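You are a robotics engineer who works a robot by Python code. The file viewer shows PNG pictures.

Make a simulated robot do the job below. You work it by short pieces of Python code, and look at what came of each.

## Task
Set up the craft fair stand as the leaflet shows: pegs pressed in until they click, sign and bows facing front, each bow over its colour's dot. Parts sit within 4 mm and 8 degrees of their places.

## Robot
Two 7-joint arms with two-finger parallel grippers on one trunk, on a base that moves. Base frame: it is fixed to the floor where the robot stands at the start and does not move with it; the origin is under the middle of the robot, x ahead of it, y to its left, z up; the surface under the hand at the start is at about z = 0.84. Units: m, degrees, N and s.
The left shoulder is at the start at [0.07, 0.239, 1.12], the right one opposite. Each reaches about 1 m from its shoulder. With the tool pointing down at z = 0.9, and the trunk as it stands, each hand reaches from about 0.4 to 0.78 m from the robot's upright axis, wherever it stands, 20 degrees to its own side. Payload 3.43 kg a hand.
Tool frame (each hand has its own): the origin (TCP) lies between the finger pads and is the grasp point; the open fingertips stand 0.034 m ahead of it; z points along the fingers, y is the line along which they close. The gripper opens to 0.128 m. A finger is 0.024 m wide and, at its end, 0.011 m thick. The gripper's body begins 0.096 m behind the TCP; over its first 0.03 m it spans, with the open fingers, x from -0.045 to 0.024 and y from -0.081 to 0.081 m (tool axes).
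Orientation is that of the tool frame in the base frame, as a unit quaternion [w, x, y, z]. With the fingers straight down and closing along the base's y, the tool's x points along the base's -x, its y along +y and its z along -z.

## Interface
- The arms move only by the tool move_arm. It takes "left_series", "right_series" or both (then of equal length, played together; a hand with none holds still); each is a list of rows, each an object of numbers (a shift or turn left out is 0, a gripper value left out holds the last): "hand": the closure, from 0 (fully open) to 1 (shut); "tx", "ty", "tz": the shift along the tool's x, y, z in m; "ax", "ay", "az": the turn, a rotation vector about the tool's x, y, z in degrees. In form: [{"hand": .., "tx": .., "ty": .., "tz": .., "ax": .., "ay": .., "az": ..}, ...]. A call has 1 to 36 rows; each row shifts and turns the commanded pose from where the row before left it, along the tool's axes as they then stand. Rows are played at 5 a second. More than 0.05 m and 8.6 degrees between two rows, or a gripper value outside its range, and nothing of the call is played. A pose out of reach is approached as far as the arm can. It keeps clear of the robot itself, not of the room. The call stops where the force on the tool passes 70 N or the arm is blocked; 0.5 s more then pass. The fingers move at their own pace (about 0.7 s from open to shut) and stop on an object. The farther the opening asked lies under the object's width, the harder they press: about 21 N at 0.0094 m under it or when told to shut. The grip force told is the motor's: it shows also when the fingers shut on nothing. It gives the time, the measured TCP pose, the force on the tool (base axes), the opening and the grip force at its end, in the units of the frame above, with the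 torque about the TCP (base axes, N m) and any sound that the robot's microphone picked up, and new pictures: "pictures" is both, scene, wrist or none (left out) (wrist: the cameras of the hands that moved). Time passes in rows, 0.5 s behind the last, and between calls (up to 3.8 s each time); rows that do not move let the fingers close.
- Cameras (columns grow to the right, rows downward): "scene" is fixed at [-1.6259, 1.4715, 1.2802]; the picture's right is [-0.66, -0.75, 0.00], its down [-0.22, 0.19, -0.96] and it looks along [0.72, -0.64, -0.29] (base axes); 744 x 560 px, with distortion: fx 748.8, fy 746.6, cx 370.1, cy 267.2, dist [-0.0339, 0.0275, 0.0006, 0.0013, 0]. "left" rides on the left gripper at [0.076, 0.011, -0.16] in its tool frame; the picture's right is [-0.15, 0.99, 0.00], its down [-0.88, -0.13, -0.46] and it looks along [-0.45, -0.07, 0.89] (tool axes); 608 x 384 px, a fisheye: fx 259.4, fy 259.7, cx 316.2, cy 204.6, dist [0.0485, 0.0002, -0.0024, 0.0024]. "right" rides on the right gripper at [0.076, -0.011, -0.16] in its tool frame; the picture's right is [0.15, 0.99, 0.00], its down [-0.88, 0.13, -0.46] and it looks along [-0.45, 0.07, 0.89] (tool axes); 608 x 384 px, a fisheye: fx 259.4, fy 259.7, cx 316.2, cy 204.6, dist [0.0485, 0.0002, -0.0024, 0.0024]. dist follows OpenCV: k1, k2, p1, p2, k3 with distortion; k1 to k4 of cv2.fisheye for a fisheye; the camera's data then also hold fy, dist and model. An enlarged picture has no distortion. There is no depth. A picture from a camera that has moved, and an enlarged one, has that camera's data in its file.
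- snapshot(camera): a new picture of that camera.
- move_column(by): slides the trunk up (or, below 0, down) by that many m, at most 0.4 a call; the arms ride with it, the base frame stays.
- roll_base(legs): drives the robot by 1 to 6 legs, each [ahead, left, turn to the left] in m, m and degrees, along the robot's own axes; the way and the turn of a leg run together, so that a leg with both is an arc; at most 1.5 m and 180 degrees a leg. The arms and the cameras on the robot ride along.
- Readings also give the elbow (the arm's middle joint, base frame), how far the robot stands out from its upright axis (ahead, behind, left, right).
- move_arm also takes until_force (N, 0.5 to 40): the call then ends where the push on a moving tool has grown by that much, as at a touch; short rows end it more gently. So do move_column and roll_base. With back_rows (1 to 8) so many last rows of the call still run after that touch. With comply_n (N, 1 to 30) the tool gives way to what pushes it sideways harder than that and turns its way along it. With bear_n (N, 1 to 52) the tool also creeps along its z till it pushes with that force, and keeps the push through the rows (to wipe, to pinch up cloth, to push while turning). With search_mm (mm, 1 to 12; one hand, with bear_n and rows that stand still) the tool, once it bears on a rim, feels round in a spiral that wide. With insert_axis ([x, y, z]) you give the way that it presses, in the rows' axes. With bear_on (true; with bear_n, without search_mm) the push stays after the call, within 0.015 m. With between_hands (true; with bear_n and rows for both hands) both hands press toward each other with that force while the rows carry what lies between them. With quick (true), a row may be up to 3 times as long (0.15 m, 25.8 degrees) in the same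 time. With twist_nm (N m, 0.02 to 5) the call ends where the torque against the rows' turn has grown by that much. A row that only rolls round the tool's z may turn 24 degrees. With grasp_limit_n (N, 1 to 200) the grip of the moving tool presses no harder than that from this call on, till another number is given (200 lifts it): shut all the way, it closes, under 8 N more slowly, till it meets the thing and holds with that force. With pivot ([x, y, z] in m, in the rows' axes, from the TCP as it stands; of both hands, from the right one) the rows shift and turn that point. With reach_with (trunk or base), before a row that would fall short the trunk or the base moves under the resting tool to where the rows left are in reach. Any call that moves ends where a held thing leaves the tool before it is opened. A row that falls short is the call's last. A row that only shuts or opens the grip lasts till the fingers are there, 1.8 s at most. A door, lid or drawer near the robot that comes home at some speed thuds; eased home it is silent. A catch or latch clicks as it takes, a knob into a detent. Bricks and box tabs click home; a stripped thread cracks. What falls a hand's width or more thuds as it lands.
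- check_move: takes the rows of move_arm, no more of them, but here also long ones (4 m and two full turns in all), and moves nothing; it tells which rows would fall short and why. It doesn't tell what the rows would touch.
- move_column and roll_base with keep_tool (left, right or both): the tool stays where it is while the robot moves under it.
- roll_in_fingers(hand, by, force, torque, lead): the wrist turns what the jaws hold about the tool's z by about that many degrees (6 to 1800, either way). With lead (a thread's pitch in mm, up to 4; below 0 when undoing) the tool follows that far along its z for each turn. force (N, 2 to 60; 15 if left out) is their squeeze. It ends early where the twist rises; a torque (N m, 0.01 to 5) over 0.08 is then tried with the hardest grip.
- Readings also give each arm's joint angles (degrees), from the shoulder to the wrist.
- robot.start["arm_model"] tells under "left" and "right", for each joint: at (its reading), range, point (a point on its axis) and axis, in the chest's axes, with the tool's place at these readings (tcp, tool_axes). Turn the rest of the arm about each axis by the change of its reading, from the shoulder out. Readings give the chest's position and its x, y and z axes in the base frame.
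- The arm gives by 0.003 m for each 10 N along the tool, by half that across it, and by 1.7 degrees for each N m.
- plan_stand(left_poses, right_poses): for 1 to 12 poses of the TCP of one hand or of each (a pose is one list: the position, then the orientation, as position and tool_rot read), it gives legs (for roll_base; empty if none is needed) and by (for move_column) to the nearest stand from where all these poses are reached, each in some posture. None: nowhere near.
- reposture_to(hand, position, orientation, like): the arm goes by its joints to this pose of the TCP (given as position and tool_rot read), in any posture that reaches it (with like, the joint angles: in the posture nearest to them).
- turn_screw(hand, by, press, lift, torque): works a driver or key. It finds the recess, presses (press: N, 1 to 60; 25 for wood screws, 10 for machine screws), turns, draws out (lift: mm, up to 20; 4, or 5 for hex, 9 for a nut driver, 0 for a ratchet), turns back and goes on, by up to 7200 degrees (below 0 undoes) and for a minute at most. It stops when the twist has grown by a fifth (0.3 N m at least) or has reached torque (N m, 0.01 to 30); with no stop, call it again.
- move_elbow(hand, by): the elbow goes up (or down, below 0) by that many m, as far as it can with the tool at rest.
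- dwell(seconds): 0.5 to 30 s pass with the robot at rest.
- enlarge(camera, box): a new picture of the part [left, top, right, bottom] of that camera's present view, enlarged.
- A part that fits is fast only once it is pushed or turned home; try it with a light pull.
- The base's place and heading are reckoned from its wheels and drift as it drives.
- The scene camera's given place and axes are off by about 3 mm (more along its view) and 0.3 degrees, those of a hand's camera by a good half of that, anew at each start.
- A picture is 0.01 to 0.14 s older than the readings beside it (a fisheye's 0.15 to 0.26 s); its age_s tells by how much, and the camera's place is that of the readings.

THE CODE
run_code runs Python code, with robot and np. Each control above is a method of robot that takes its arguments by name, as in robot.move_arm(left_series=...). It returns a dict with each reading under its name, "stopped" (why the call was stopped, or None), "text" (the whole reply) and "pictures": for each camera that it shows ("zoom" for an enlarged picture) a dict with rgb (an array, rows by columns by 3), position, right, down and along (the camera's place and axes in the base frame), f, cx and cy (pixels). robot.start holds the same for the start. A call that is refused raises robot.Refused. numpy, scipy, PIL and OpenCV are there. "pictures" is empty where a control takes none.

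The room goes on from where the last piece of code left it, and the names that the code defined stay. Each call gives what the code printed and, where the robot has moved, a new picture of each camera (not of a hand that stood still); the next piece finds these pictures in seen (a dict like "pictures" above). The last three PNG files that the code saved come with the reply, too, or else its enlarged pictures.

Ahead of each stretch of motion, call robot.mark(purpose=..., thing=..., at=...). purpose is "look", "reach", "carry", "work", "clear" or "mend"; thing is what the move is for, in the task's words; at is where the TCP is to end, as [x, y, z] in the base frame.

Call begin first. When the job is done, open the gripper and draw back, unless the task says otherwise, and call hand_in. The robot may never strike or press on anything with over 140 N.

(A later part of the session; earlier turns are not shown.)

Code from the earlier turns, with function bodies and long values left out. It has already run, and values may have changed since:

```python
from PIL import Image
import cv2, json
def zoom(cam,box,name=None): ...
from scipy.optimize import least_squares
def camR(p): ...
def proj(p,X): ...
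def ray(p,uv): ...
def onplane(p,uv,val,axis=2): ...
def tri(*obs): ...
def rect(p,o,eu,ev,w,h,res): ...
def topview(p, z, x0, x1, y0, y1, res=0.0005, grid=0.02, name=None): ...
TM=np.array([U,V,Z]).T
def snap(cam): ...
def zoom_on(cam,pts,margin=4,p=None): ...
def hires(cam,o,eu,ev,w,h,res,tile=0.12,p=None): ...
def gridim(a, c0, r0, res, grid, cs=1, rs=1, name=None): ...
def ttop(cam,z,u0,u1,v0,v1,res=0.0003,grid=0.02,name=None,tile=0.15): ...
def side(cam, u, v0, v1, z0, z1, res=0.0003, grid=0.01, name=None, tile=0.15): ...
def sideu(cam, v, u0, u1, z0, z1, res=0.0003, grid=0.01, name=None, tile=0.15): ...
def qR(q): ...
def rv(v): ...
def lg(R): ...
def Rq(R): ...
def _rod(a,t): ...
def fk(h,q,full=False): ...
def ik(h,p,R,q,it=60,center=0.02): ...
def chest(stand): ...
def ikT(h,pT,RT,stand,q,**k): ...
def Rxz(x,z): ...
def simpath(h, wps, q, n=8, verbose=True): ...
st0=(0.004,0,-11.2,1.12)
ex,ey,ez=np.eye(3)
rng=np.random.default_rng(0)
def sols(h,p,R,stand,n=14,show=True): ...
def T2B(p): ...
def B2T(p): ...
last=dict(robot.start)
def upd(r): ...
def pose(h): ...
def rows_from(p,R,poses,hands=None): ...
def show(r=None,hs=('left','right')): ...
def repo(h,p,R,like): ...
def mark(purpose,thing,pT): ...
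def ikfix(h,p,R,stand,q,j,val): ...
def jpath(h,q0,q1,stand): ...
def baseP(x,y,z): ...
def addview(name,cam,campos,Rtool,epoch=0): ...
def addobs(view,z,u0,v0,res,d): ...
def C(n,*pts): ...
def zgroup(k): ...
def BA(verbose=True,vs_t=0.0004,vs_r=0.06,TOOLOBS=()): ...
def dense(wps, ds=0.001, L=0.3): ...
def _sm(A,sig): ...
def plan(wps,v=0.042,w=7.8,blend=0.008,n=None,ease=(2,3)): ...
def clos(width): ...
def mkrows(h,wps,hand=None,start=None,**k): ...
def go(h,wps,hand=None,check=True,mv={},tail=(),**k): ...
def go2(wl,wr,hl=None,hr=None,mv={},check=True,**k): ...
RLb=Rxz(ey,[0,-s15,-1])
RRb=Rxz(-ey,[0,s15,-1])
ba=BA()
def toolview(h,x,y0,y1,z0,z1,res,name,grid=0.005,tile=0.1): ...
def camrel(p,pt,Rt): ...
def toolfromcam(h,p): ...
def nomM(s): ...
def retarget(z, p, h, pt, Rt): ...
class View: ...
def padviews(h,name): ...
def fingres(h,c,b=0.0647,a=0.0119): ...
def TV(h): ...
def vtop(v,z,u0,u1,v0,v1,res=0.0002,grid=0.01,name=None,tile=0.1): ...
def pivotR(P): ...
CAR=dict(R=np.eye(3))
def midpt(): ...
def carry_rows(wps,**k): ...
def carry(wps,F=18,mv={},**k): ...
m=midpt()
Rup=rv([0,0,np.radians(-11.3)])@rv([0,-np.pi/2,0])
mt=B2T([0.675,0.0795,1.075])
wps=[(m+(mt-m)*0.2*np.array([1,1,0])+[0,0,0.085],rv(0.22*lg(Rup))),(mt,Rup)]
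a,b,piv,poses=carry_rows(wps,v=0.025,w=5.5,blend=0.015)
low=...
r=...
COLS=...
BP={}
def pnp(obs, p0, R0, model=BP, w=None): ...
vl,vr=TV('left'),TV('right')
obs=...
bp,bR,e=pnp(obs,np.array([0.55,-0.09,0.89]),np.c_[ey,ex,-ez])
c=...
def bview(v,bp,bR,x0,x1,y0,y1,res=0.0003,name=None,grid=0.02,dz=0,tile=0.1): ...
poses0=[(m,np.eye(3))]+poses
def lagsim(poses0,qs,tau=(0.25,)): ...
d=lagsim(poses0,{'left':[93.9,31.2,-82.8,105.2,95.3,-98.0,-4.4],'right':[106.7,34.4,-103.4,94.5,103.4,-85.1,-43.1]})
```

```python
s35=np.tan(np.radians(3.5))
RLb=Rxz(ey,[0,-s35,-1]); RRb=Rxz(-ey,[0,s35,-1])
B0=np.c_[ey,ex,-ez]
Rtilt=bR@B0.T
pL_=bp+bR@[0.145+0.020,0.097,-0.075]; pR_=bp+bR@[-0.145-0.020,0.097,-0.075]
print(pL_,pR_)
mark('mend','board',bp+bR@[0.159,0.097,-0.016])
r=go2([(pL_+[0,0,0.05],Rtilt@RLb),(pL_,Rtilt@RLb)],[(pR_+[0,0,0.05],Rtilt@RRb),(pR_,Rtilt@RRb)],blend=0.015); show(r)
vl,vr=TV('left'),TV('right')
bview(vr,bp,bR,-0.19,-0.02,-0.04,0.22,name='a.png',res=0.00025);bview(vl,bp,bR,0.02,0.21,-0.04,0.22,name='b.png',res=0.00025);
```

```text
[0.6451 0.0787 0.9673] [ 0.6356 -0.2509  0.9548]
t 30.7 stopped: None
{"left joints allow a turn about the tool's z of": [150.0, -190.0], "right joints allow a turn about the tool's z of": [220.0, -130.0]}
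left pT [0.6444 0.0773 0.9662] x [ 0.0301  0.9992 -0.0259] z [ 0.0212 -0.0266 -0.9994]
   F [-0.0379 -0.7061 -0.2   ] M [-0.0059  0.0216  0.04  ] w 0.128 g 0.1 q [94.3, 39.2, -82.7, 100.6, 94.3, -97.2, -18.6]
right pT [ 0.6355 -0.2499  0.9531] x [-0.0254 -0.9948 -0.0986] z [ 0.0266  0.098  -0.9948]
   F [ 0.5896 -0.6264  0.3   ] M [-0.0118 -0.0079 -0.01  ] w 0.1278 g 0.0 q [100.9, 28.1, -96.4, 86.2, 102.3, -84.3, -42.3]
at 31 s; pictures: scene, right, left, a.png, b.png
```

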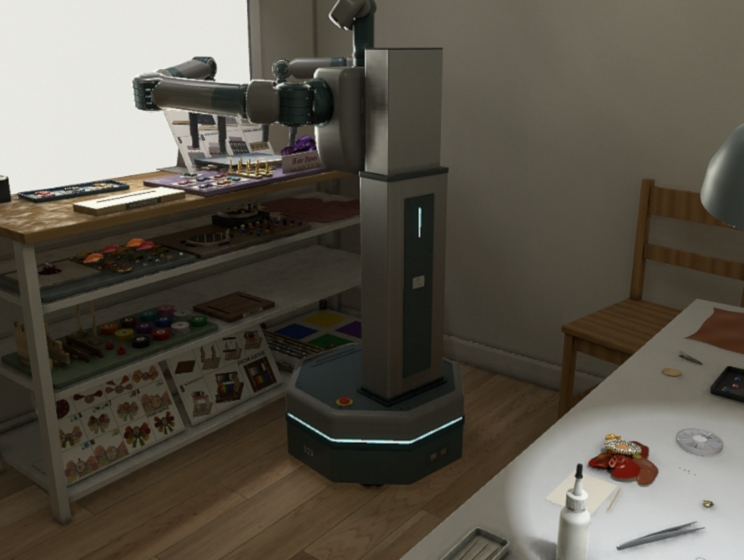

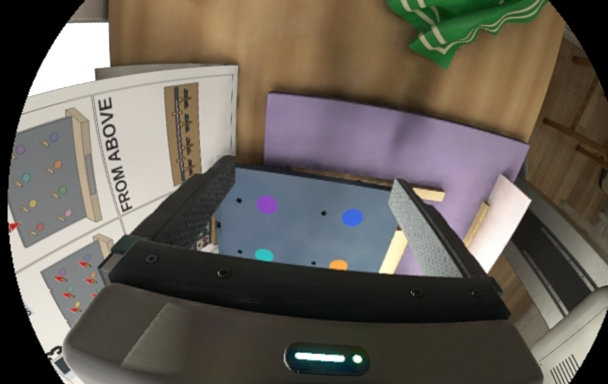

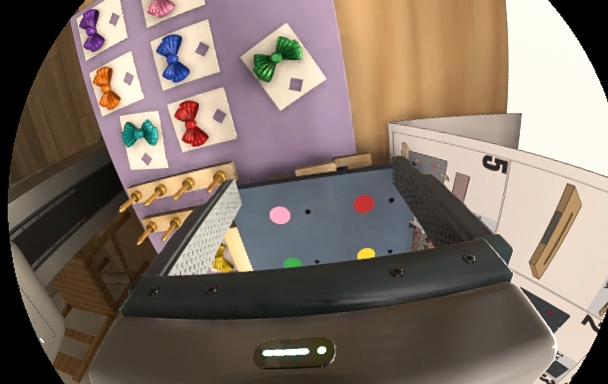

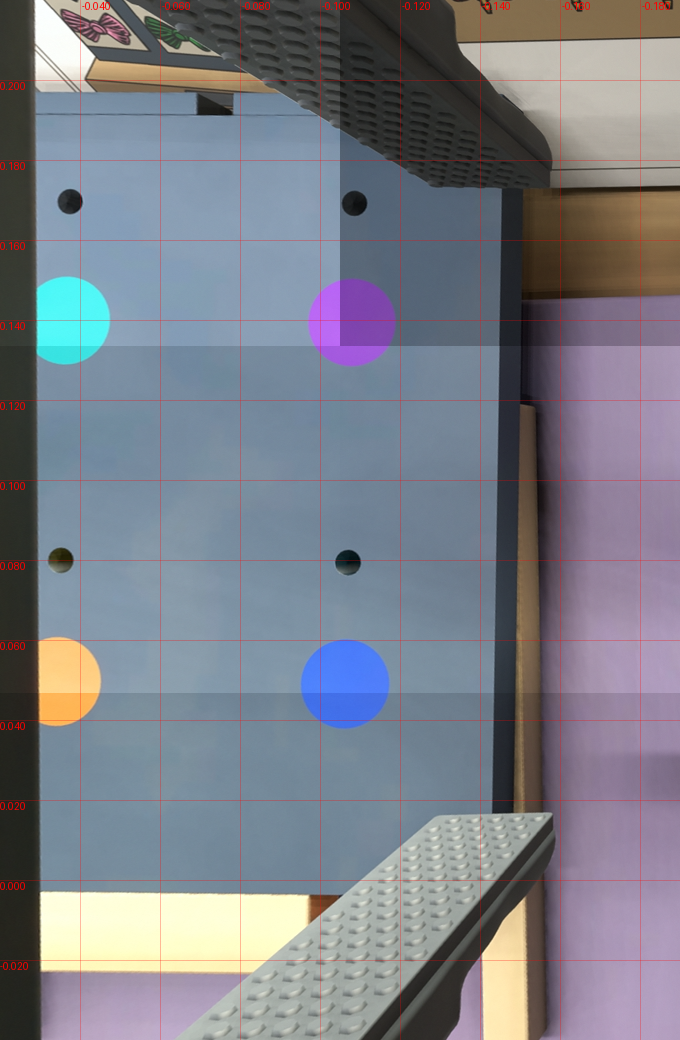

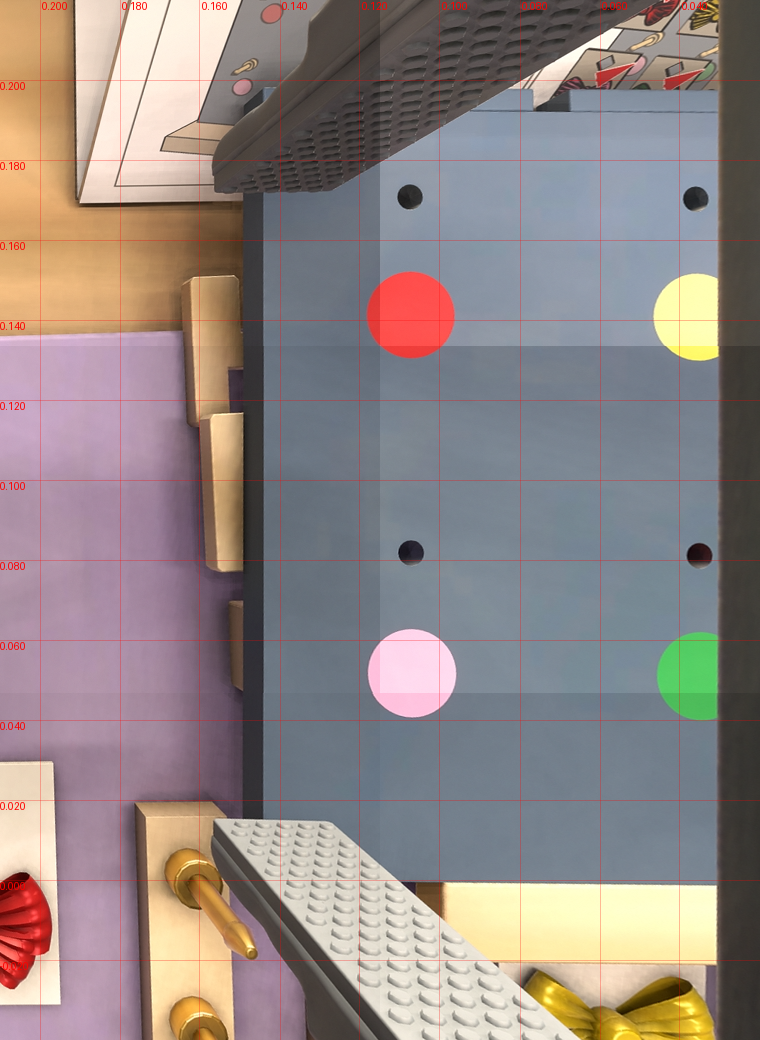

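```python
def circle_fit(a,res,r0,c=None,span=0.45,n=72,pol=None):
    # edge points along rays from c (pixels), robust circle fit; returns centre (px), radius (m), inlier share
    A=cv2.GaussianBlur(a.astype(np.float32),(0,0),1.5); H,W=a.shape[:2]; c=np.array([W/2,H/2]) if c is None else np.array(c,float)
    for it in range(3):
        rr=np.arange(r0*(1-span),r0*(1+span),res*0.5)/res; th=np.arange(n)*2*np.pi/n
        X=(c[0]+np.outer(np.cos(th),rr)).astype(np.float32);Y=(c[1]+np.outer(np.sin(th),rr)).astype(np.float32)
        Pf=cv2.remap(A,X,Y,cv2.INTER_LINEAR); g=np.linalg.norm(np.diff(Pf,axis=1),axis=2) if pol is None else pol*np.diff(Pf.mean(2),axis=1)
        k=g.argmax(1); rad=(rr[k]+rr[k+1])/2; P=np.c_[c[0]+rad*np.cos(th),c[1]+rad*np.sin(th)]
        best=None
        for t in range(60):
            i=rng.choice(n,3,replace=False); M=np.c_[2*P[i],np.ones(3)]
            if abs(np.linalg.det(M))<1: continue
            s=np.linalg.solve(M,(P[i]**2).sum(1)); r_=np.sqrt(max(s[2]+s[0]**2+s[1]**2,0))
            if abs(r_*res-r0)>0.2*r0: continue
            inl=np.abs(np.linalg.norm(P-s[:2],axis=1)-r_)<max(0.00015,0.025*r0)/res
            if best is None or inl.sum()>best.sum(): best=inl
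        if best is None or best.sum()<5: return c,0,0
        s=np.linalg.lstsq(np.c_[2*P[best],np.ones(best.sum())],(P[best]**2).sum(1),rcond=None)[0]; c=s[:2]; r_=np.sqrt(s[2]+s[0]**2+s[1]**2); span=min(span,0.25)
    return c,r_*res,best.mean()
def visible(v,X):
    q=proj(v.p,X)[0]; return 15<q[0]<593 and 8<q[1]<275 and np.hypot(q[0]-316,q[1]-204)<290
def board_obs(v,bp,bR,keys=None,verbose=False,minin=0.7):
    out=[]
    for k in (keys or COLS):
        cen=bp+bR@(BP['d'+k]+[0,0.011,0])
        if not (visible(v,bp+bR@BP['d'+k]) or visible(v,bp+bR@BP['h'+k])): continue
        res=0.0001; o=bp+bR@(BP['d'+k]+[0.02,0.042,0])
        a=v.rect(o,-bR[:,0],-bR[:,1],0.04,0.06,res)
        c,r_,inl=circle_fit(a,res,0.011,c=(200,420),span=0.6); off=np.zeros(2)
        if inl>=minin and abs(r_-0.011)<0.0006:
            X=o-bR[:,0]*c[0]*res-bR[:,1]*c[1]*res; d=X-v.p['position']; out.append(('d'+k,v.p['position'],d/np.linalg.norm(d))); off=c-[200,420]
        if verbose: print('d'+k,np.round(c,1),round(r_,4),round(inl,2),end=' | ')
        c,r_,inl=circle_fit(a,res,0.00315,c=np.array([200,120])+off,span=0.7,pol=1)
        if inl>=max(minin,0.75) and abs(r_-0.00315)<0.0003:
            X=o-bR[:,0]*c[0]*res-bR[:,1]*c[1]*res; d=X-v.p['position']; out.append(('h'+k,v.p['position'],d/np.linalg.norm(d)))
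        if verbose: print('h'+k,np.round(c,1),round(r_,4),round(inl,2))
    return out
for it in range(2):
    ol=board_obs(vl,bp,bR,verbose=it==1); orr=board_obs(vr,bp,bR,verbose=it==1)
    bp,bR,e=pnp(ol+orr,bp,bR); print(bp,e,len(ol),len(orr))
print(bR)
for nm,o in(('L',ol),('R',orr)):
    p_,R_,e=pnp(o,bp,bR); print(nm,p_,e,np.degrees(lg(R_@bR.T)),'end',p_+R_@[0.145 if nm=='L' else -0.145,0.1,0])
for n,c in dict(BL=(0.145,0,0),BR=(-0.145,0,0),TL=(0.145,0.2,0),TR=(-0.145,0.2,0)).items(): print(n,bp+bR@c)
vtop(vl,0.8755,0.54,0.76,0.02,0.12,name='a.png',res=0.00025);vtop(vr,0.8695,0.48,0.76,-0.28,-0.18,name='b.png',res=0.0003);
```

```text
[ 0.5435 -0.0797  0.8869] 0.2480647377656598 6 7
dre [203.7 421.2] 0.0109 1.0 | hre [201.8 123.3] 0.0031 1.0
dye [197.8 420.4] 0.0109 0.69 | hye [196.6 122.6] 0.0031 0.85
dpi [204.4 415.7] 0.0109 1.0 | hpi [202.7 116.8] 0.0031 1.0
dgr [199.4 415. ] 0.0109 0.64 | hgr [197.5 116.3] 0.0032 0.83
dte [198.9 422.6] 0.011 0.75 | hte [200.4 124.1] 0.0032 1.0
dpu [196.4 419.9] 0.0109 1.0 | hpu [197.  121.9] 0.0032 1.0
dor [201.  419.6] 0.011 0.69 | hor [203.3 119.7] 0.0031 0.96
dbl [198.8 417.5] 0.0109 1.0 | hbl [199.7 117.9] 0.0031 1.0
[ 0.5435 -0.0798  0.8869] 0.25303317175201934 6 7
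[[ 0.039   0.9992  0.0014]
 [ 0.9988 -0.039   0.0309]
 [ 0.0309  0.0002 -0.9995]]
L [ 0.5437 -0.0811  0.8852] 0.041042729788302715 [ 0.1181 -0.0117  0.067 ] end [0.6492 0.06   0.89  ]
R [ 0.5433 -0.0793  0.8859] 0.057400870092367086 [-0.0547 -0.0119  0.1647] end [ 0.638  -0.2277  0.8816]
BL [0.5492 0.065  0.8914]
BR [ 0.5379 -0.2246  0.8825]
TL [0.749  0.0572 0.8915]
TR [ 0.7377 -0.2324  0.8825]
at 31 s; pictures: a.png, b.png
```

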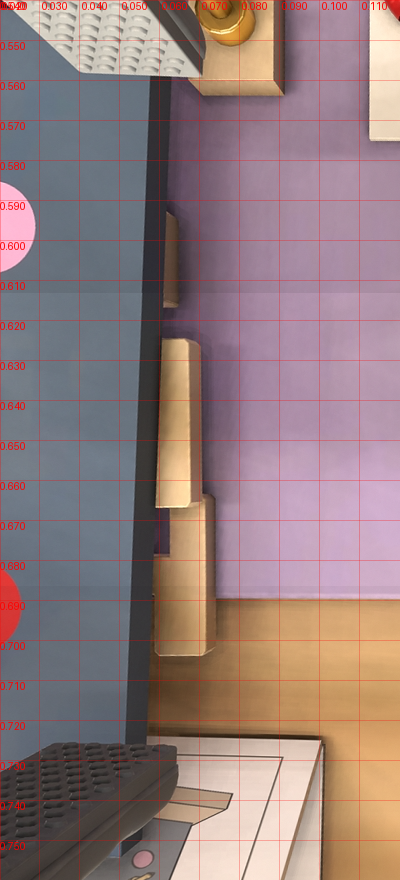

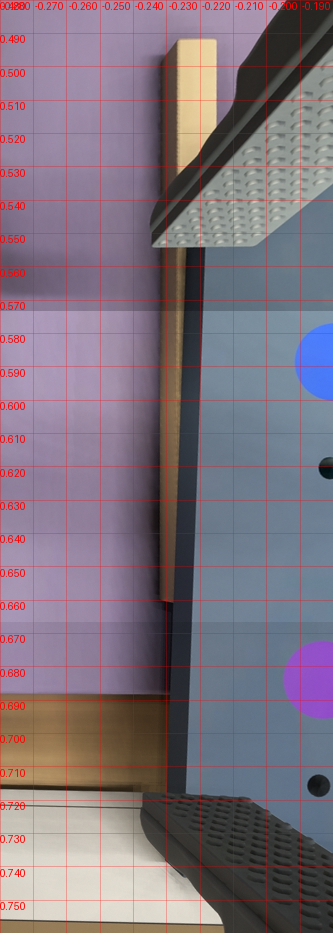

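```python
Rtilt=bR@B0.T
tg={}
for h,o,s,dz,Rb_ in(('left',ol,1,0.019,RLb),('right',orr,-1,0.0108,RRb)):
    p_,R_,e=pnp(o,bp,bR); Rt=Rtilt@Rb_
    tip=p_+R_@[s*0.147,0.098,dz]; tg[h]=(tip-Rt@[-0.012,0,0.034],Rt); print(h,tip,tg[h][0])
mark('reach','board',tg['right'][0])
r=go2([(tg['left'][0]+[0,0.001,0.02],tg['left'][1]),tg['left']],[(tg['right'][0]+[0,-0.001,0.02],tg['right'][1]),tg['right']],v=0.016,blend=0.004); show(r)
CAR['R']=Rtilt
if not r['stopped'] and np.linalg.norm(r['left_contact_force'])<4 and np.linalg.norm(r['right_contact_force'])<4:
    mid=midpt(); piv=[float(x) for x in (Rtilt@RRb).T@(mid-pose('right')[0])]
    r=robot.move_arm(left_series=[{'tx':0}]*7,right_series=[{'tx':0}]*7,between_hands=True,bear_n=30,pivot=piv); show(r)
```

```text
left [0.6473 0.0627 0.8711] [0.6478 0.0757 0.9047]
right [ 0.636  -0.2293  0.8708] [ 0.6354 -0.2444  0.9035]
t 32.4 stopped: None
{"left joints allow a turn about the tool's z of": [150.0, -190.0], "right joints allow a turn about the tool's z of": [230.0, -130.0]}
left pT [0.6479 0.0754 0.9068] x [ 0.0382  0.9987 -0.0341] z [-0.0011 -0.034  -0.9994]
   F [0.0194 0.0981 0.3   ] M [ 0.0196 -0.0039  0.    ] w 0.128 g 0.0 q [89.4, 39.2, -85.0, 100.1, 90.8, -92.7, -20.1]
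right pT [ 0.6326 -0.2469  0.9044] x [-0.0364 -0.9948 -0.0947] z [ 0.0068  0.0945 -0.9955]
   F [ 0.6478 -0.3322  0.1   ] M [-0.0058 -0.0294  0.02  ] w 0.1278 g 0.0 q [96.7, 27.5, -97.4, 86.4, 99.5, -81.8, -41.2]
t 34.0 stopped: None
{'left_mean force': [-4.74, 21.17, 2.95], 'right_mean force': [2.88, -19.92, -0.37], "left joints allow a turn about the tool's z of": [150.0, -190.0], "right joints allow a turn about the tool's z of": [230.0, -130.0]}
left pT [0.6493 0.0721 0.9057] x [0.0398 0.9992 0.0043] z [-0.0009  0.0044 -1.    ]
   F [-1.3932 31.0622  4.9   ] M [ 0.8197  0.0212 -0.29  ] w 0.128 g 0.1 q [89.7, 37.6, -85.6, 99.2, 90.2, -94.3, -19.6]
right pT [ 0.6349 -0.2422  0.9044] x [-0.0411 -0.9979 -0.0499] z [-0.0012  0.05   -0.9987]
   F [ -0.6319 -28.4185   0.6   ] M [-0.9453  0.0139  0.22  ] w 0.1278 g 0.1 q [97.0, 26.0, -98.0, 85.6, 98.7, -83.4, -40.1]
at 34 s; pictures: scene, right, left
```

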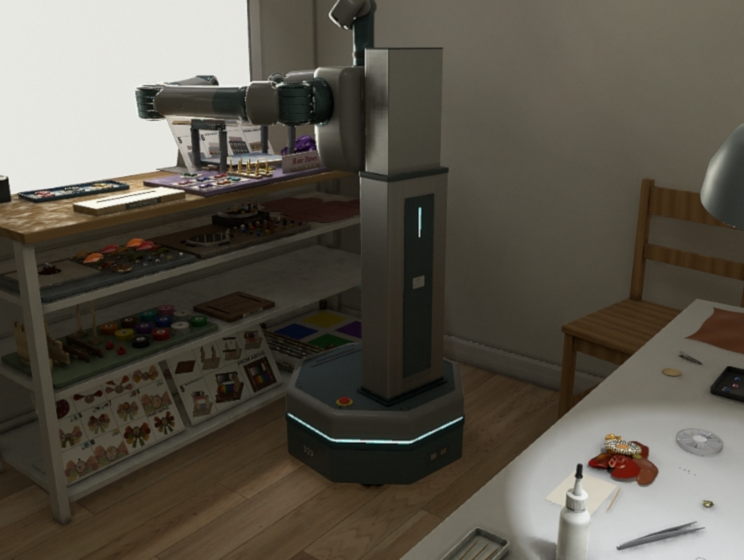

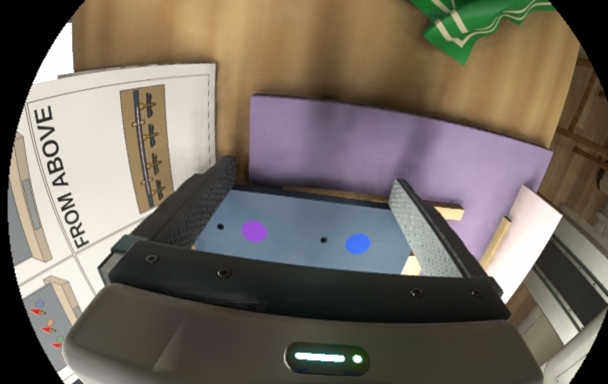

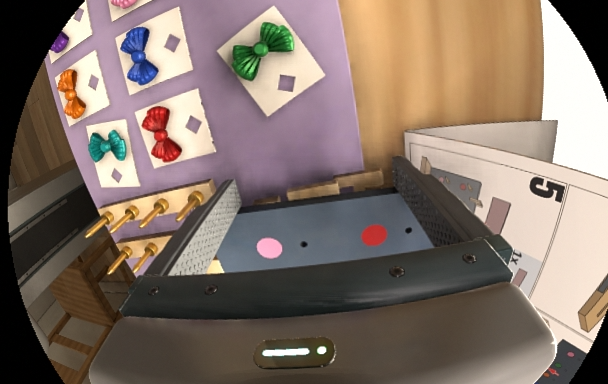

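```python
zl3=zoom('right',[115,78,175,215],'a.png'); zl4=zoom('right',[118,82,172,150],'b.png')
m=midpt(); mt=B2T([0.675,0.0795,1.075]); R0=CAR['R']
wrot=lg(Rup@R0.T)
wps=[(m+[0,0,0.03],R0),(m+(mt-m)*0.1*np.array([1,1,0])+[0,0,0.085],rv(0.15*wrot)@R0),(mt,Rup)]
a,b,piv,poses=carry_rows(wps,v=0.008,w=2.0,blend=0.012,ease=(4,5)); print(len(a))
print('lowest',[round(min((p+R@[du,dv,-0.006])[2] for du,dv in((-0.12,0.1),(-0.12,-0.1),(-0.1,0.145),(-0.1,-0.145))),3) for p,R in poses[::4]])
d=lagsim([(m,R0)]+poses,{h:last[h+'_joint angles'] for h in('left','right')}); print(np.round((d-d[0])*1e3,1)[::4])
a2,b2,piv2,_=carry_rows(wps+[(B2T([0.6345,0.0795,1.01]),Rup),(B2T([0.6345,0.0795,0.96]),Rup)],v=0.025,w=5.5,blend=0.012)
print(robot.check_move(left_series=a2,right_series=b2,pivot=piv2)['text'])
def inhand():
    out={}
    for h in('left','right'):
        v=View(h); p_,R_=INH[h]; o=board_obs(v,p_,R_); 
        p_,R_,e=pnp(o,p_,R_) if len(o)>=3 else (p_,R_,9); out[h]=(p_,R_); print(h,len(o),'centre in tool',p_+R_@[0.145 if h=='left' else -0.145,0.098,0],'e',round(e,3),[ (k,np.round(proj(v.p,oo+dd*0.2)[0],1)) for k,oo,dd in o])
    return out
INH={h:(pose(h)[1].T@(bp-pose(h)[0]),pose(h)[1].T@bR) for h in('left','right')}
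INH=inhand()
```

```text
54
lowest [np.float64(0.868), np.float64(0.891), np.float64(0.912), np.float64(0.925), np.float64(0.924), np.float64(0.92), np.float64(0.918), np.float64(0.918), np.float64(0.919), np.float64(0.923), np.float64(0.928), np.float64(0.936), np.float64(0.947), np.float64(0.954)]
[ 0.  -0.  -0.  -0.   0.   0.1  0.2  0.3  0.3  0.4  0.4  0.4  0.4  0.4  0.5  0.4  0.4  0.4  0.4  0.4  0.3  0.3  0.3  0.3  0.2  0.2  0.1  0.1  0.
  0. ]
every row is in reach
left 4 centre in tool [-0.0124  0.      0.0154] e 0.048 [('dre', array([374.4, 235.7])), ('hre', array([408.6, 230.5])), ('dpi', array([269.5, 248.4])), ('hpi', array([303.8, 244.5]))]
right 4 centre in tool [-0.0125 -0.001   0.0221] e 0.049 [('dpu', array([254.3, 231.7])), ('hpu', array([220.7, 226.9])), ('dbl', array([358. , 244.1])), ('hbl', array([324. , 240.2]))]
at 34 s; pictures: scene, a.png, b.png
```

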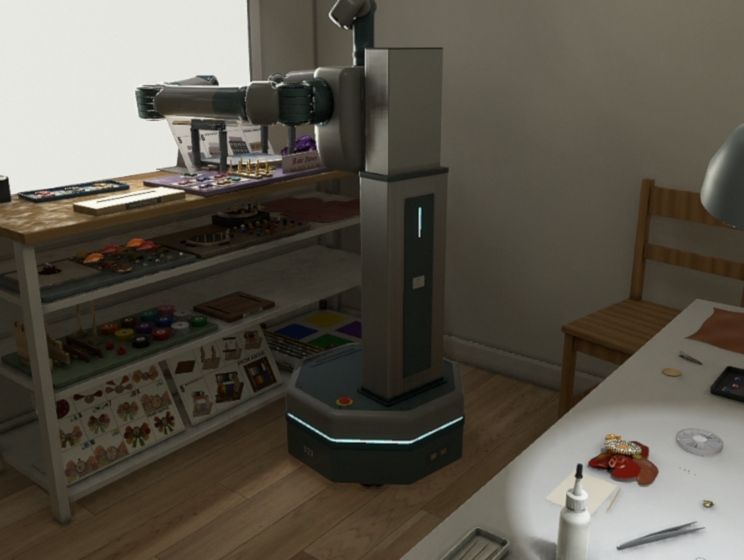

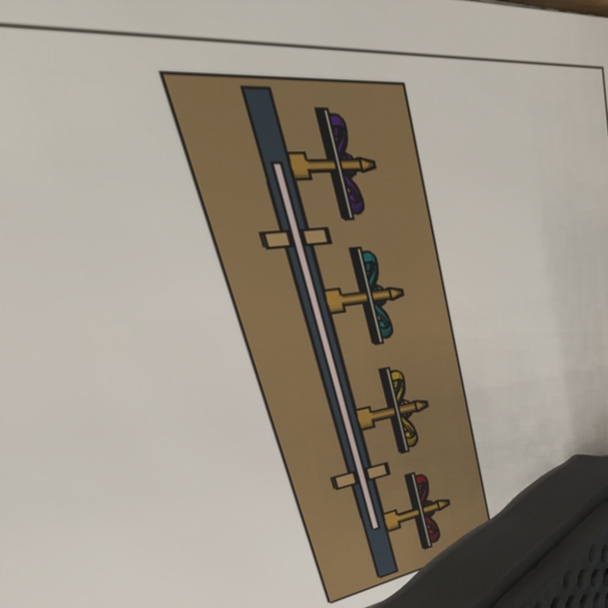

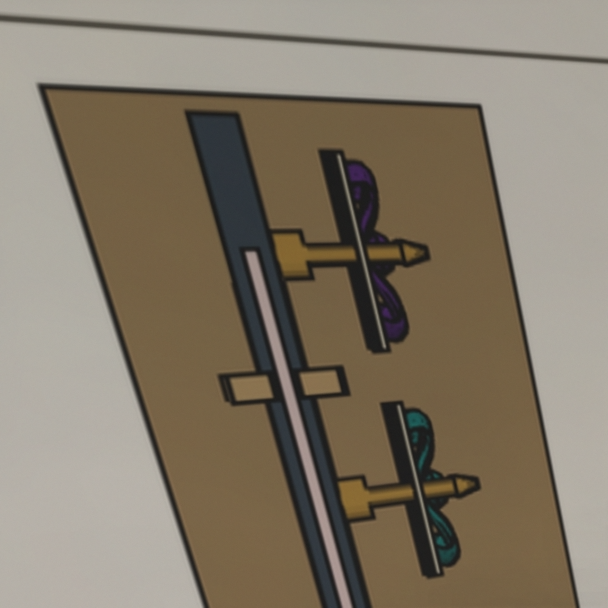

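```python
hz=np.array([1,1,0])
w1=[(m+[0,0,0.03],R0),(m+(mt-m)*0.1*hz+[0,0,0.10],rv(0.15*wrot)@R0),(m+(mt-m)*0.36*hz+[0,0,0.135],rv(0.40*wrot)@R0)]
mark('carry','board',mt+Rup@[0,-0.157,0.028])
r=carry(w1,F=30,v=0.008,w=2.0,blend=0.012,ease=(4,4)); show(r); INH=inhand()
```

```text
28 rows
t 40.1 stopped: None
{"left joints allow a turn about the tool's z of": [170.0, -190.0], "right joints allow a turn about the tool's z of": [200.0, -170.0]}
left pT [0.6566 0.0847 1.0283] x [ 0.1104  0.9935 -0.0273] z [ 0.5775 -0.0865 -0.8118]
   F [ 3.0813 29.4626 -1.6   ] M [ 0.8395 -0.0847  0.33  ] w 0.128 g 0.1 q [97.4, 45.6, -81.3, 123.3, 66.6, -92.3, -9.1]
right pT [ 0.6213 -0.2283  1.0375] x [-0.088  -0.9961 -0.0059] z [ 0.5774 -0.0462 -0.8151]
   F [ -1.9022 -30.7155  -1.3   ] M [-0.9043  0.1179 -0.43  ] w 0.1278 g 0.0 q [107.8, 33.2, -94.5, 115.3, 70.7, -79.9, -11.2]
left 4 centre in tool [-0.0124 -0.0001  0.0157] e 0.055 [('dre', array([374.4, 235.7])), ('hre', array([408.6, 230.5])), ('dpi', array([269.6, 248.4])), ('hpi', array([303.8, 244.4]))]
right 4 centre in tool [-0.0122 -0.0008  0.0253] e 0.048 [('dpu', array([255.2, 229.6])), ('hpu', array([221.9, 224.7])), ('dbl', array([357.8, 242. ])), ('hbl', array([324.1, 238.1]))]
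at 40 s; pictures: scene, right, left, 279_zoom.png, 281_zoom.png, 282_zoom.png
```

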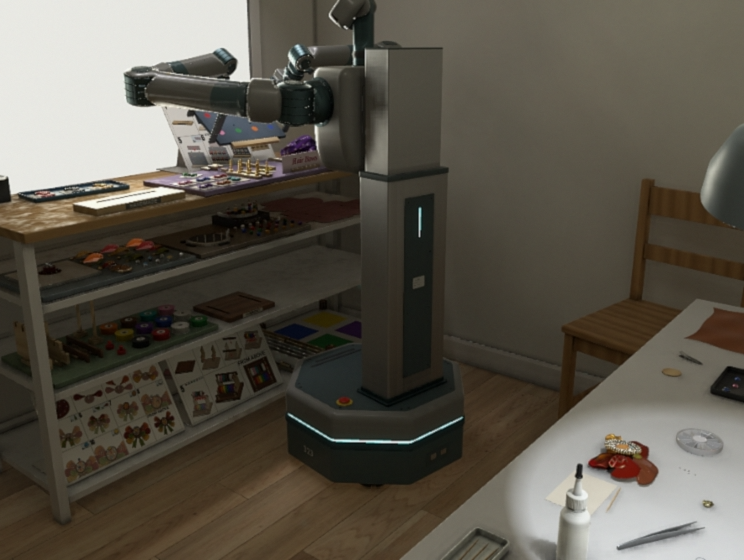

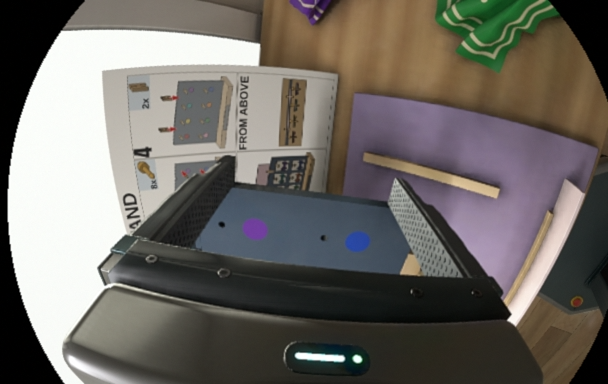

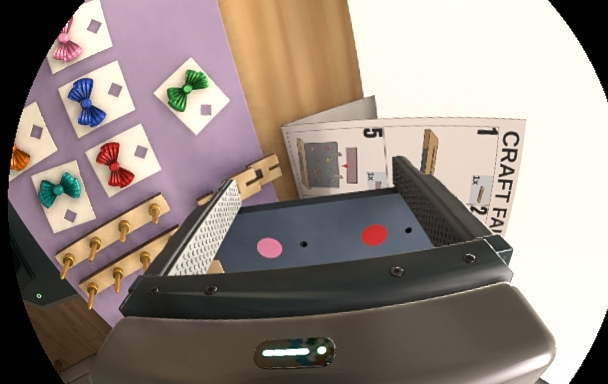

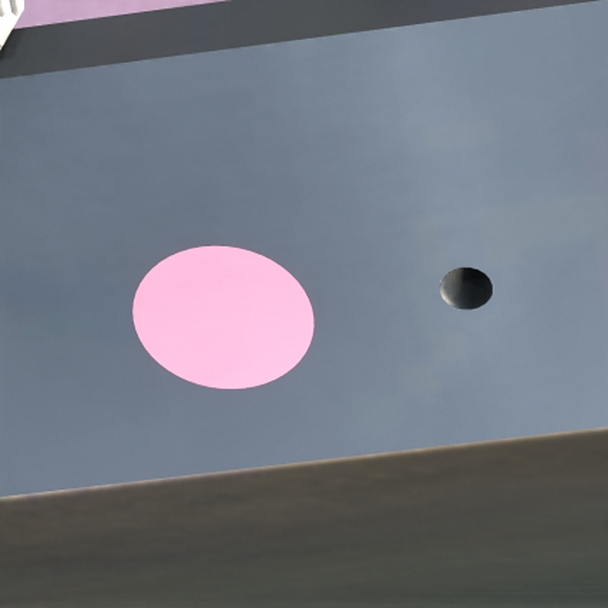

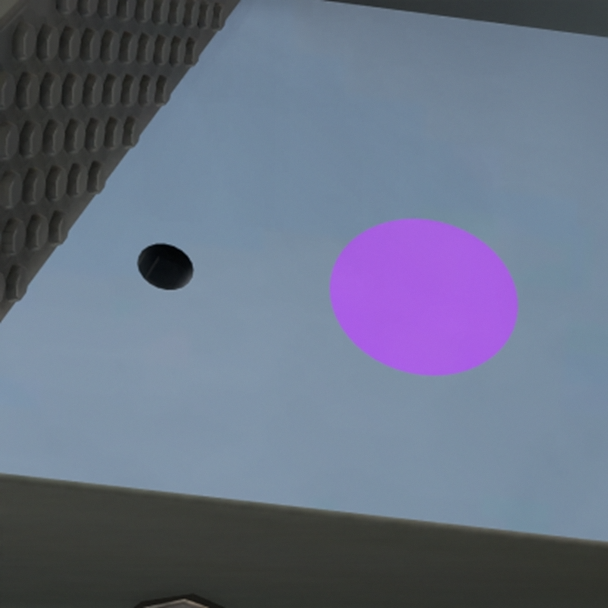

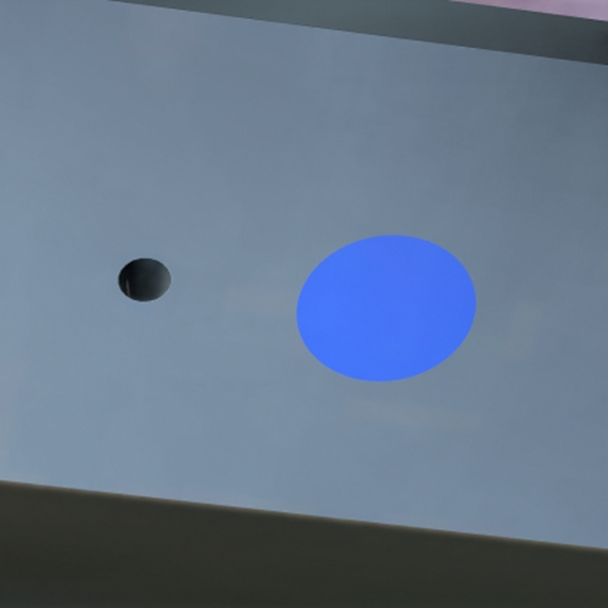

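```python
INH=inhand()
r=robot.dwell(seconds=1.0); show(r); INH=inhand()
for h in INH:
    p_,R_=INH[h]; print(h,R_, [p_+R_@[0.145 if h=='left' else -0.145,y,0] for y in (0.0285,0.1675)])
zoom('right',[205,145,255,205],'a.png');zoom('right',[375,168,425,228],'b.png');zoom('left',[205,168,255,228],'c.png');
```

```text
left 4 centre in tool [-0.0124 -0.      0.0157] e 0.054 [('dre', array([374.4, 235.7])), ('hre', array([408.6, 230.5])), ('dpi', array([269.5, 248.3])), ('hpi', array([303.8, 244.4]))]
right 4 centre in tool [-0.0121 -0.0009  0.0254] e 0.047 [('dpu', array([255.1, 229.5])), ('hpu', array([221.8, 224.7])), ('dbl', array([357.7, 242. ])), ('hbl', array([324.1, 238.1]))]
t 41.1 stopped: None
{'left_mean force': [-2.89, 29.93, -2.4], 'right_mean force': [2.82, -29.91, -1.11]}
left pT [0.6564 0.0846 1.0284] x [ 0.1104  0.9935 -0.0273] z [ 0.5775 -0.0865 -0.8118]
   F [ 3.4912 30.5028 -2.7   ] M [ 0.7964 -0.0965  0.36  ] w 0.128 g 0.1 q [97.4, 45.6, -81.3, 123.3, 66.5, -92.3, -9.1]
right pT [ 0.6214 -0.2283  1.0377] x [-0.0858 -0.9963 -0.0036] z [ 0.5784 -0.0469 -0.8144]
   F [ -3.3756 -29.4043  -1.6   ] M [-0.863   0.0689 -0.42  ] w 0.1278 g 0.0 q [107.8, 33.2, -94.5, 115.3, 70.7, -79.9, -11.2]
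left 4 centre in tool [-0.0124 -0.      0.0156] e 0.055 [('dre', array([374.4, 235.7])), ('hre', array([408.6, 230.6])), ('dpi', array([269.5, 248.4])), ('hpi', array([303.8, 244.4]))]
right 4 centre in tool [-0.0121 -0.0009  0.0253] e 0.044 [('dpu', array([255.1, 229.5])), ('hpu', array([221.8, 224.7])), ('dbl', array([357.7, 242. ])), ('hbl', array([324.1, 238.1]))]
left [[ 0.9995 -0.0019  0.0322]
 [ 0.0019  1.     -0.0002]
 [-0.0322  0.0002  0.9995]] [array([-0.0123, -0.0695,  0.0156]), array([-0.0126,  0.0695,  0.0156])]
right [[-0.9999 -0.0031  0.0163]
 [ 0.0031 -1.      0.0022]
 [ 0.0163  0.0022  0.9999]] [array([-0.0119,  0.0686,  0.0251]), array([-0.0123, -0.0704,  0.0254])]
at 41 s; pictures: scene, a.png, b.png, c.png
```

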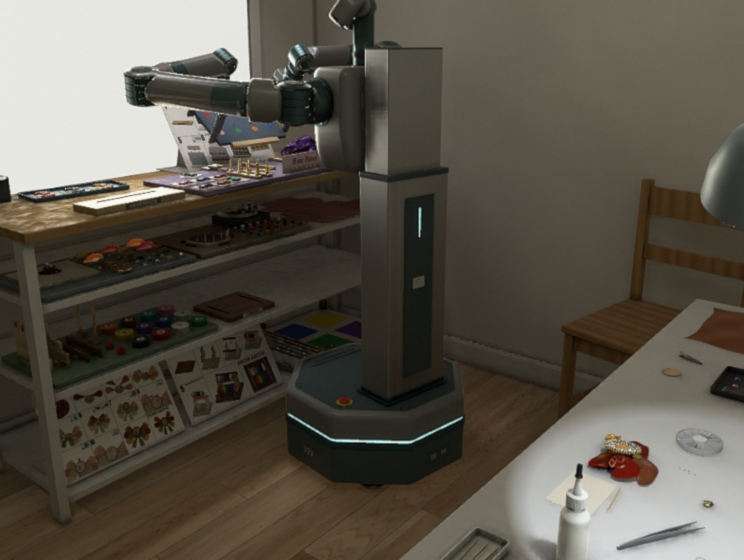

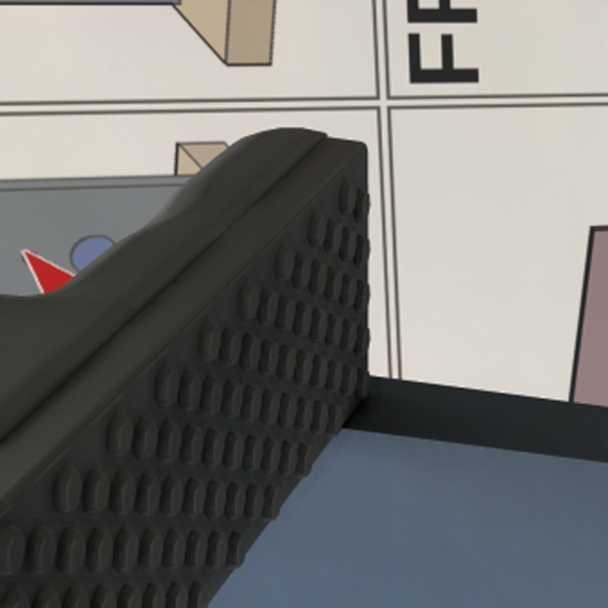

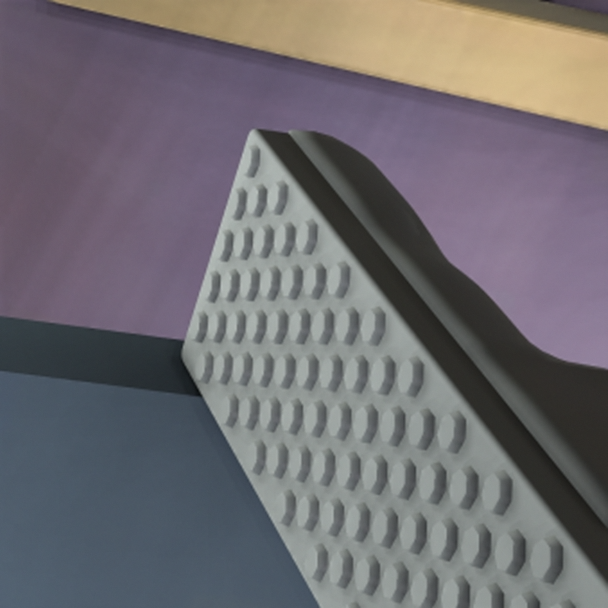

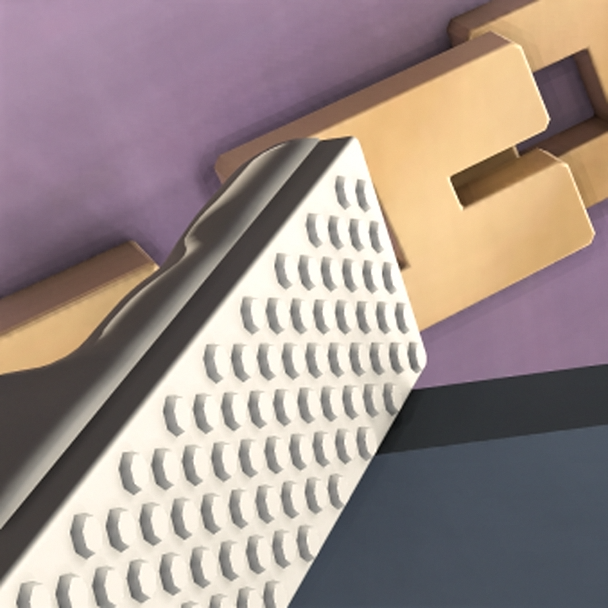

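```python
r=carry([(mt,Rup)],F=30,v=0.008,w=1.8,blend=0.012,ease=(4,4)); show(r); INH=inhand()
Image.fromarray(snap('scene')['rgb'][40:220,80:340]).resize((780,540)).save('a.png')
```

```text
34 rows
t 48.5 stopped: None
{"left joints allow a turn about the tool's z of": [210.0, -270.0], "right joints allow a turn about the tool's z of": [250.0, -230.0]}
left pT [0.6827 0.109  1.0743] x [ 0.2089  0.9779 -0.0031] z [ 0.9779 -0.2089 -0.009 ]
   F [ 6.8867 29.1169 -1.9   ] M [-0.1043  0.194   0.9   ] w 0.128 g 0.0 q [80.9, 55.2, -87.2, 138.8, -6.6, -82.6, -0.7]
right pT [ 0.6144 -0.1986  1.0754] x [-0.1834 -0.983   0.0029] z [ 0.983  -0.1834 -0.009 ]
   F [ -5.12   -29.9764  -2.9   ] M [ 0.1276 -0.0762 -0.95  ] w 0.1278 g 0.2 q [98.3, 25.9, -107.0, 133.8, 0.8, -106.0, 15.3]
left 4 centre in tool [-0.0123 -0.      0.0155] e 0.058 [('dre', array([374.5, 235.7])), ('hre', array([408.7, 230.6])), ('dpi', array([269.5, 248.4])), ('hpi', array([303.8, 244.5]))]
right 4 centre in tool [-0.0121 -0.0008  0.0253] e 0.045 [('dpu', array([255.1, 229.6])), ('hpu', array([221.8, 224.7])), ('dbl', array([357.8, 242.1])), ('hbl', array([324.1, 238.1]))]
at 48 s; pictures: scene, right, left, a.png
```

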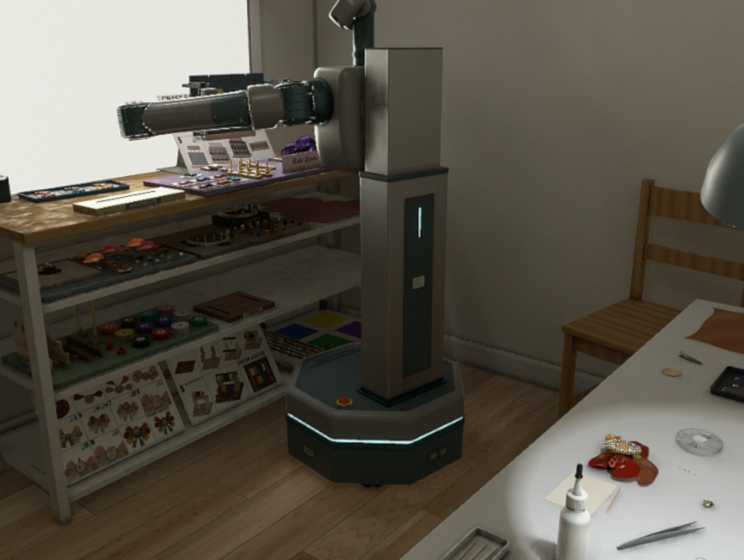

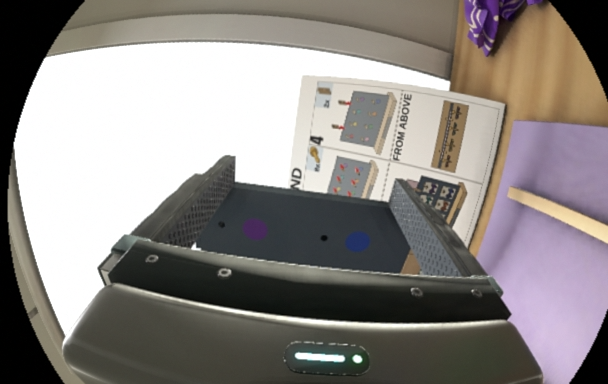

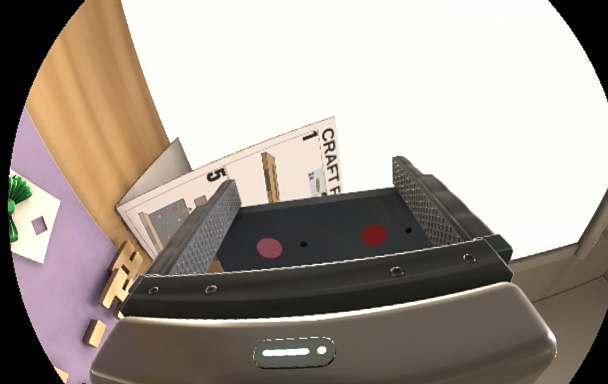

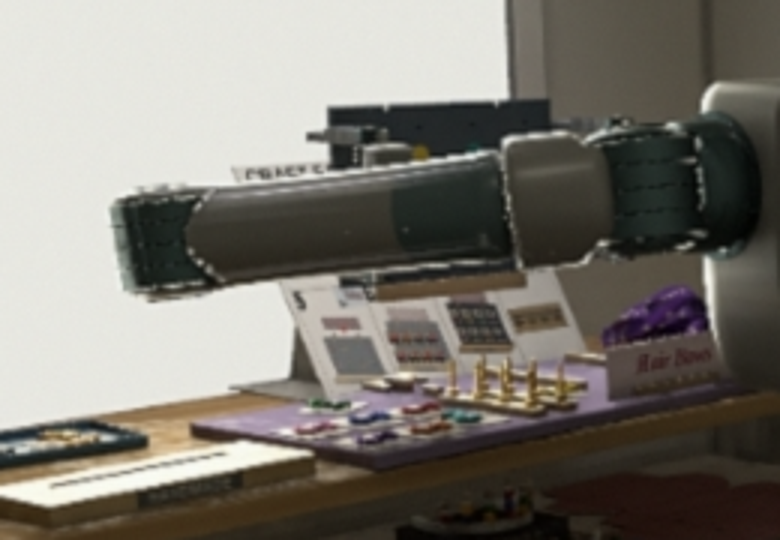

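```python
def boardpose_from_hands():
    e={}
    for h,s in(('left',1),('right',-1)):
        p,R=pose(h); p_,R_=INH[h]; e[h]=(p+R@(p_+R_@[0.145*s,0.098,0]),R@R_)
    bx=e['left'][0]-e['right'][0]; L_=np.linalg.norm(bx); bx/=L_; by=e['left'][1][:,1]+e['right'][1][:,1]; by-=bx*(by@bx); by/=np.linalg.norm(by)
    R=np.c_[bx,by,np.cross(bx,by)]; return (e['left'][0]+e['right'][0])/2-R[:,1]*0.098,R,L_
bp,bR,L_=boardpose_from_hands(); print(bp,L_);print(bR)
slotc=np.mean([B2T(ba['P']['slot%d'%i]) for i in range(4)],0); syaw=np.radians(0.9); print(slotc)
byaw=np.arctan2(-bR[0,0],bR[1,0]); turn=syaw-byaw
rob=B2T([0.0014,-0.0025,0]); rel=(bp+bR[:,2]*0.006-rob); rel[2]=0
tgt=slotc+rv([0,0,syaw])@[0.04,0,0]-rv([0,0,turn])@rel; tgt[2]=0; print('stand',tgt,np.degrees(turn))
D=rv([0,0,np.radians(0.1)])@TM@(tgt-rob); leg=rv([0,0,-turn/2])@D*(turn/2)/np.sin(turn/2); print(leg)
mark('carry','board',slotc+[0.015,-0.157,0.215])
r=robot.roll_base(legs=[[float(leg[0]),float(leg[1]),float(np.degrees(turn))]]); show(r); print(last['robot x, y, heading'],B2T(list(last['robot x, y, heading'][:2])+[0])); INH=inhand()
Image.fromarray(snap('left')['rgb']).save('a.png');Image.fromarray(snap('right')['rgb']).save('b.png')
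```

```text
[ 0.6673 -0.0492  0.9771] 0.2900422775979707
[[ 0.1852  0.0112  0.9826]
 [ 0.9827  0.0042 -0.1852]
 [-0.0062  0.9999 -0.0102]]
[0.4999 0.5134 0.8592]
stand [-0.1283  0.4258  0.    ] 11.57027840160844
[-0.1701  0.4149  0.    ]
t 51.6 stopped: None
left pT [0.5169 0.6803 1.0754] x [ 0.0122  0.9999 -0.0023] z [ 0.9999 -0.0122 -0.0072]
   F [ 0.6289 29.9482 -1.    ] M [-0.0651  0.1862  0.89  ] w 0.128 g 0.0 q [80.9, 55.2, -87.1, 138.8, -6.6, -82.5, -0.8]
right pT [0.5099 0.3661 1.0768] x [ 0.017  -0.9999  0.0031] z [ 0.9998  0.017  -0.0084]
   F [ -0.4347 -28.9672  -2.5   ] M [ 0.1216 -0.0037 -0.93  ] w 0.1278 g 0.0 q [98.3, 25.9, -107.0, 133.8, 0.7, -106.0, 15.4]
[-0.2108, 0.4032, 11.5] [-0.1285  0.4365  0.    ]
left 4 centre in tool [-0.0123 -0.0001  0.0154] e 0.073 [('dre', array([374.5, 235.8])), ('hre', array([408.7, 230.6])), ('dpi', array([269.5, 248.5])), ('hpi', array([303.7, 244.5]))]
right 2 centre in tool [-0.0121 -0.0008  0.0253] e 9 [('dpu', array([255.1, 229.6])), ('dbl', array([357.8, 242.1]))]
at 52 s; pictures: scene, right, left, a.png, b.png
```

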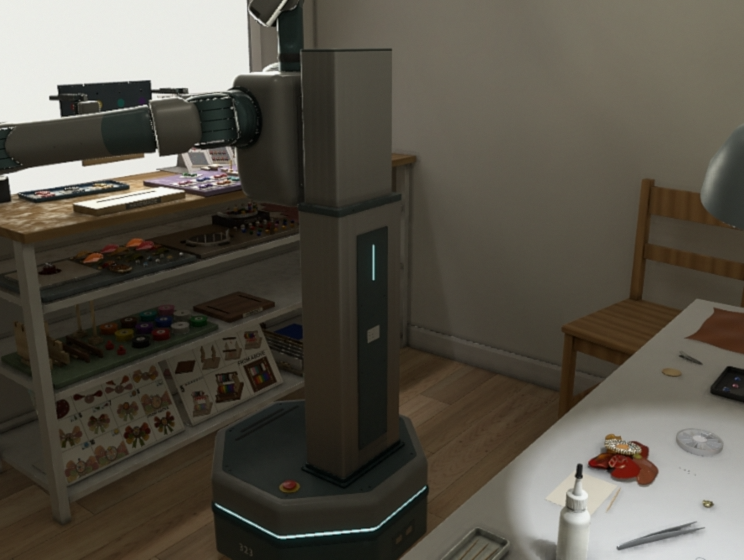

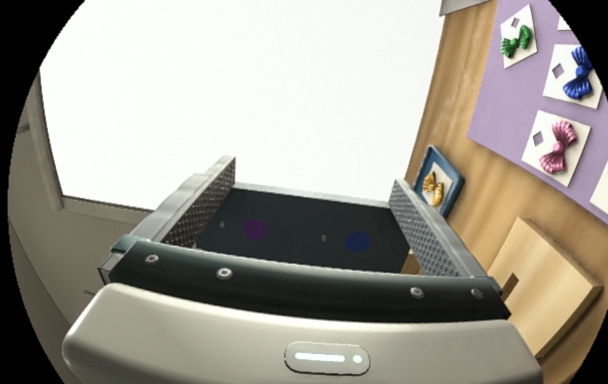

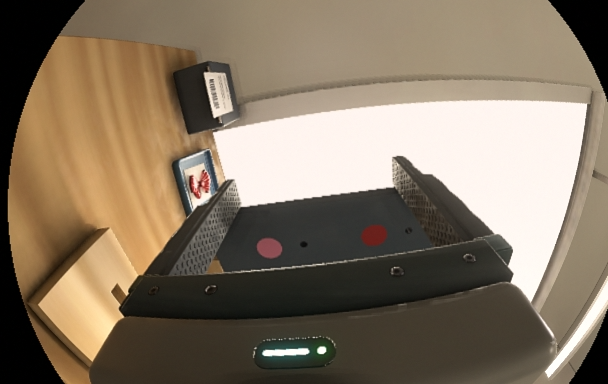

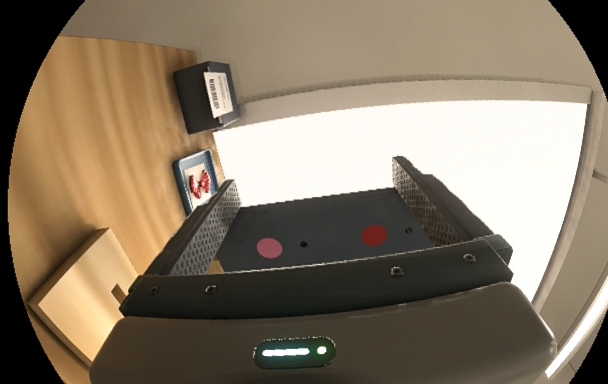

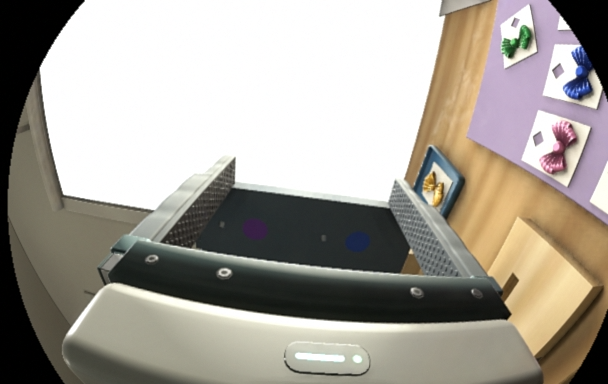

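```python
CAR['R']=rv([0,0,np.radians(11.6)])@CAR['R']
bp,bR,L_=boardpose_from_hands(); print(bp,L_);print(bR)
vl,vr=TV('left'),TV('right')
vtop(vl,0.860,0.41,0.56,0.57,0.69,res=0.00015,name='a.png',tile=0.08);vtop(vr,0.860,0.41,0.56,0.34,0.46,res=0.00015,name='b.png',tile=0.08)
vtop(vr,0.8584,0.39,0.70,0.12,0.33,res=0.0003,name='c.png',tile=0.08,grid=0.02);
```

```text
[0.5327 0.5225 0.9783] 0.2891005468419198
[[-0.0102  0.0082  0.9999]
 [ 0.9999  0.0076  0.0101]
 [-0.0075  0.9999 -0.0082]]
at 52 s; pictures: a.png, b.png, c.png
```

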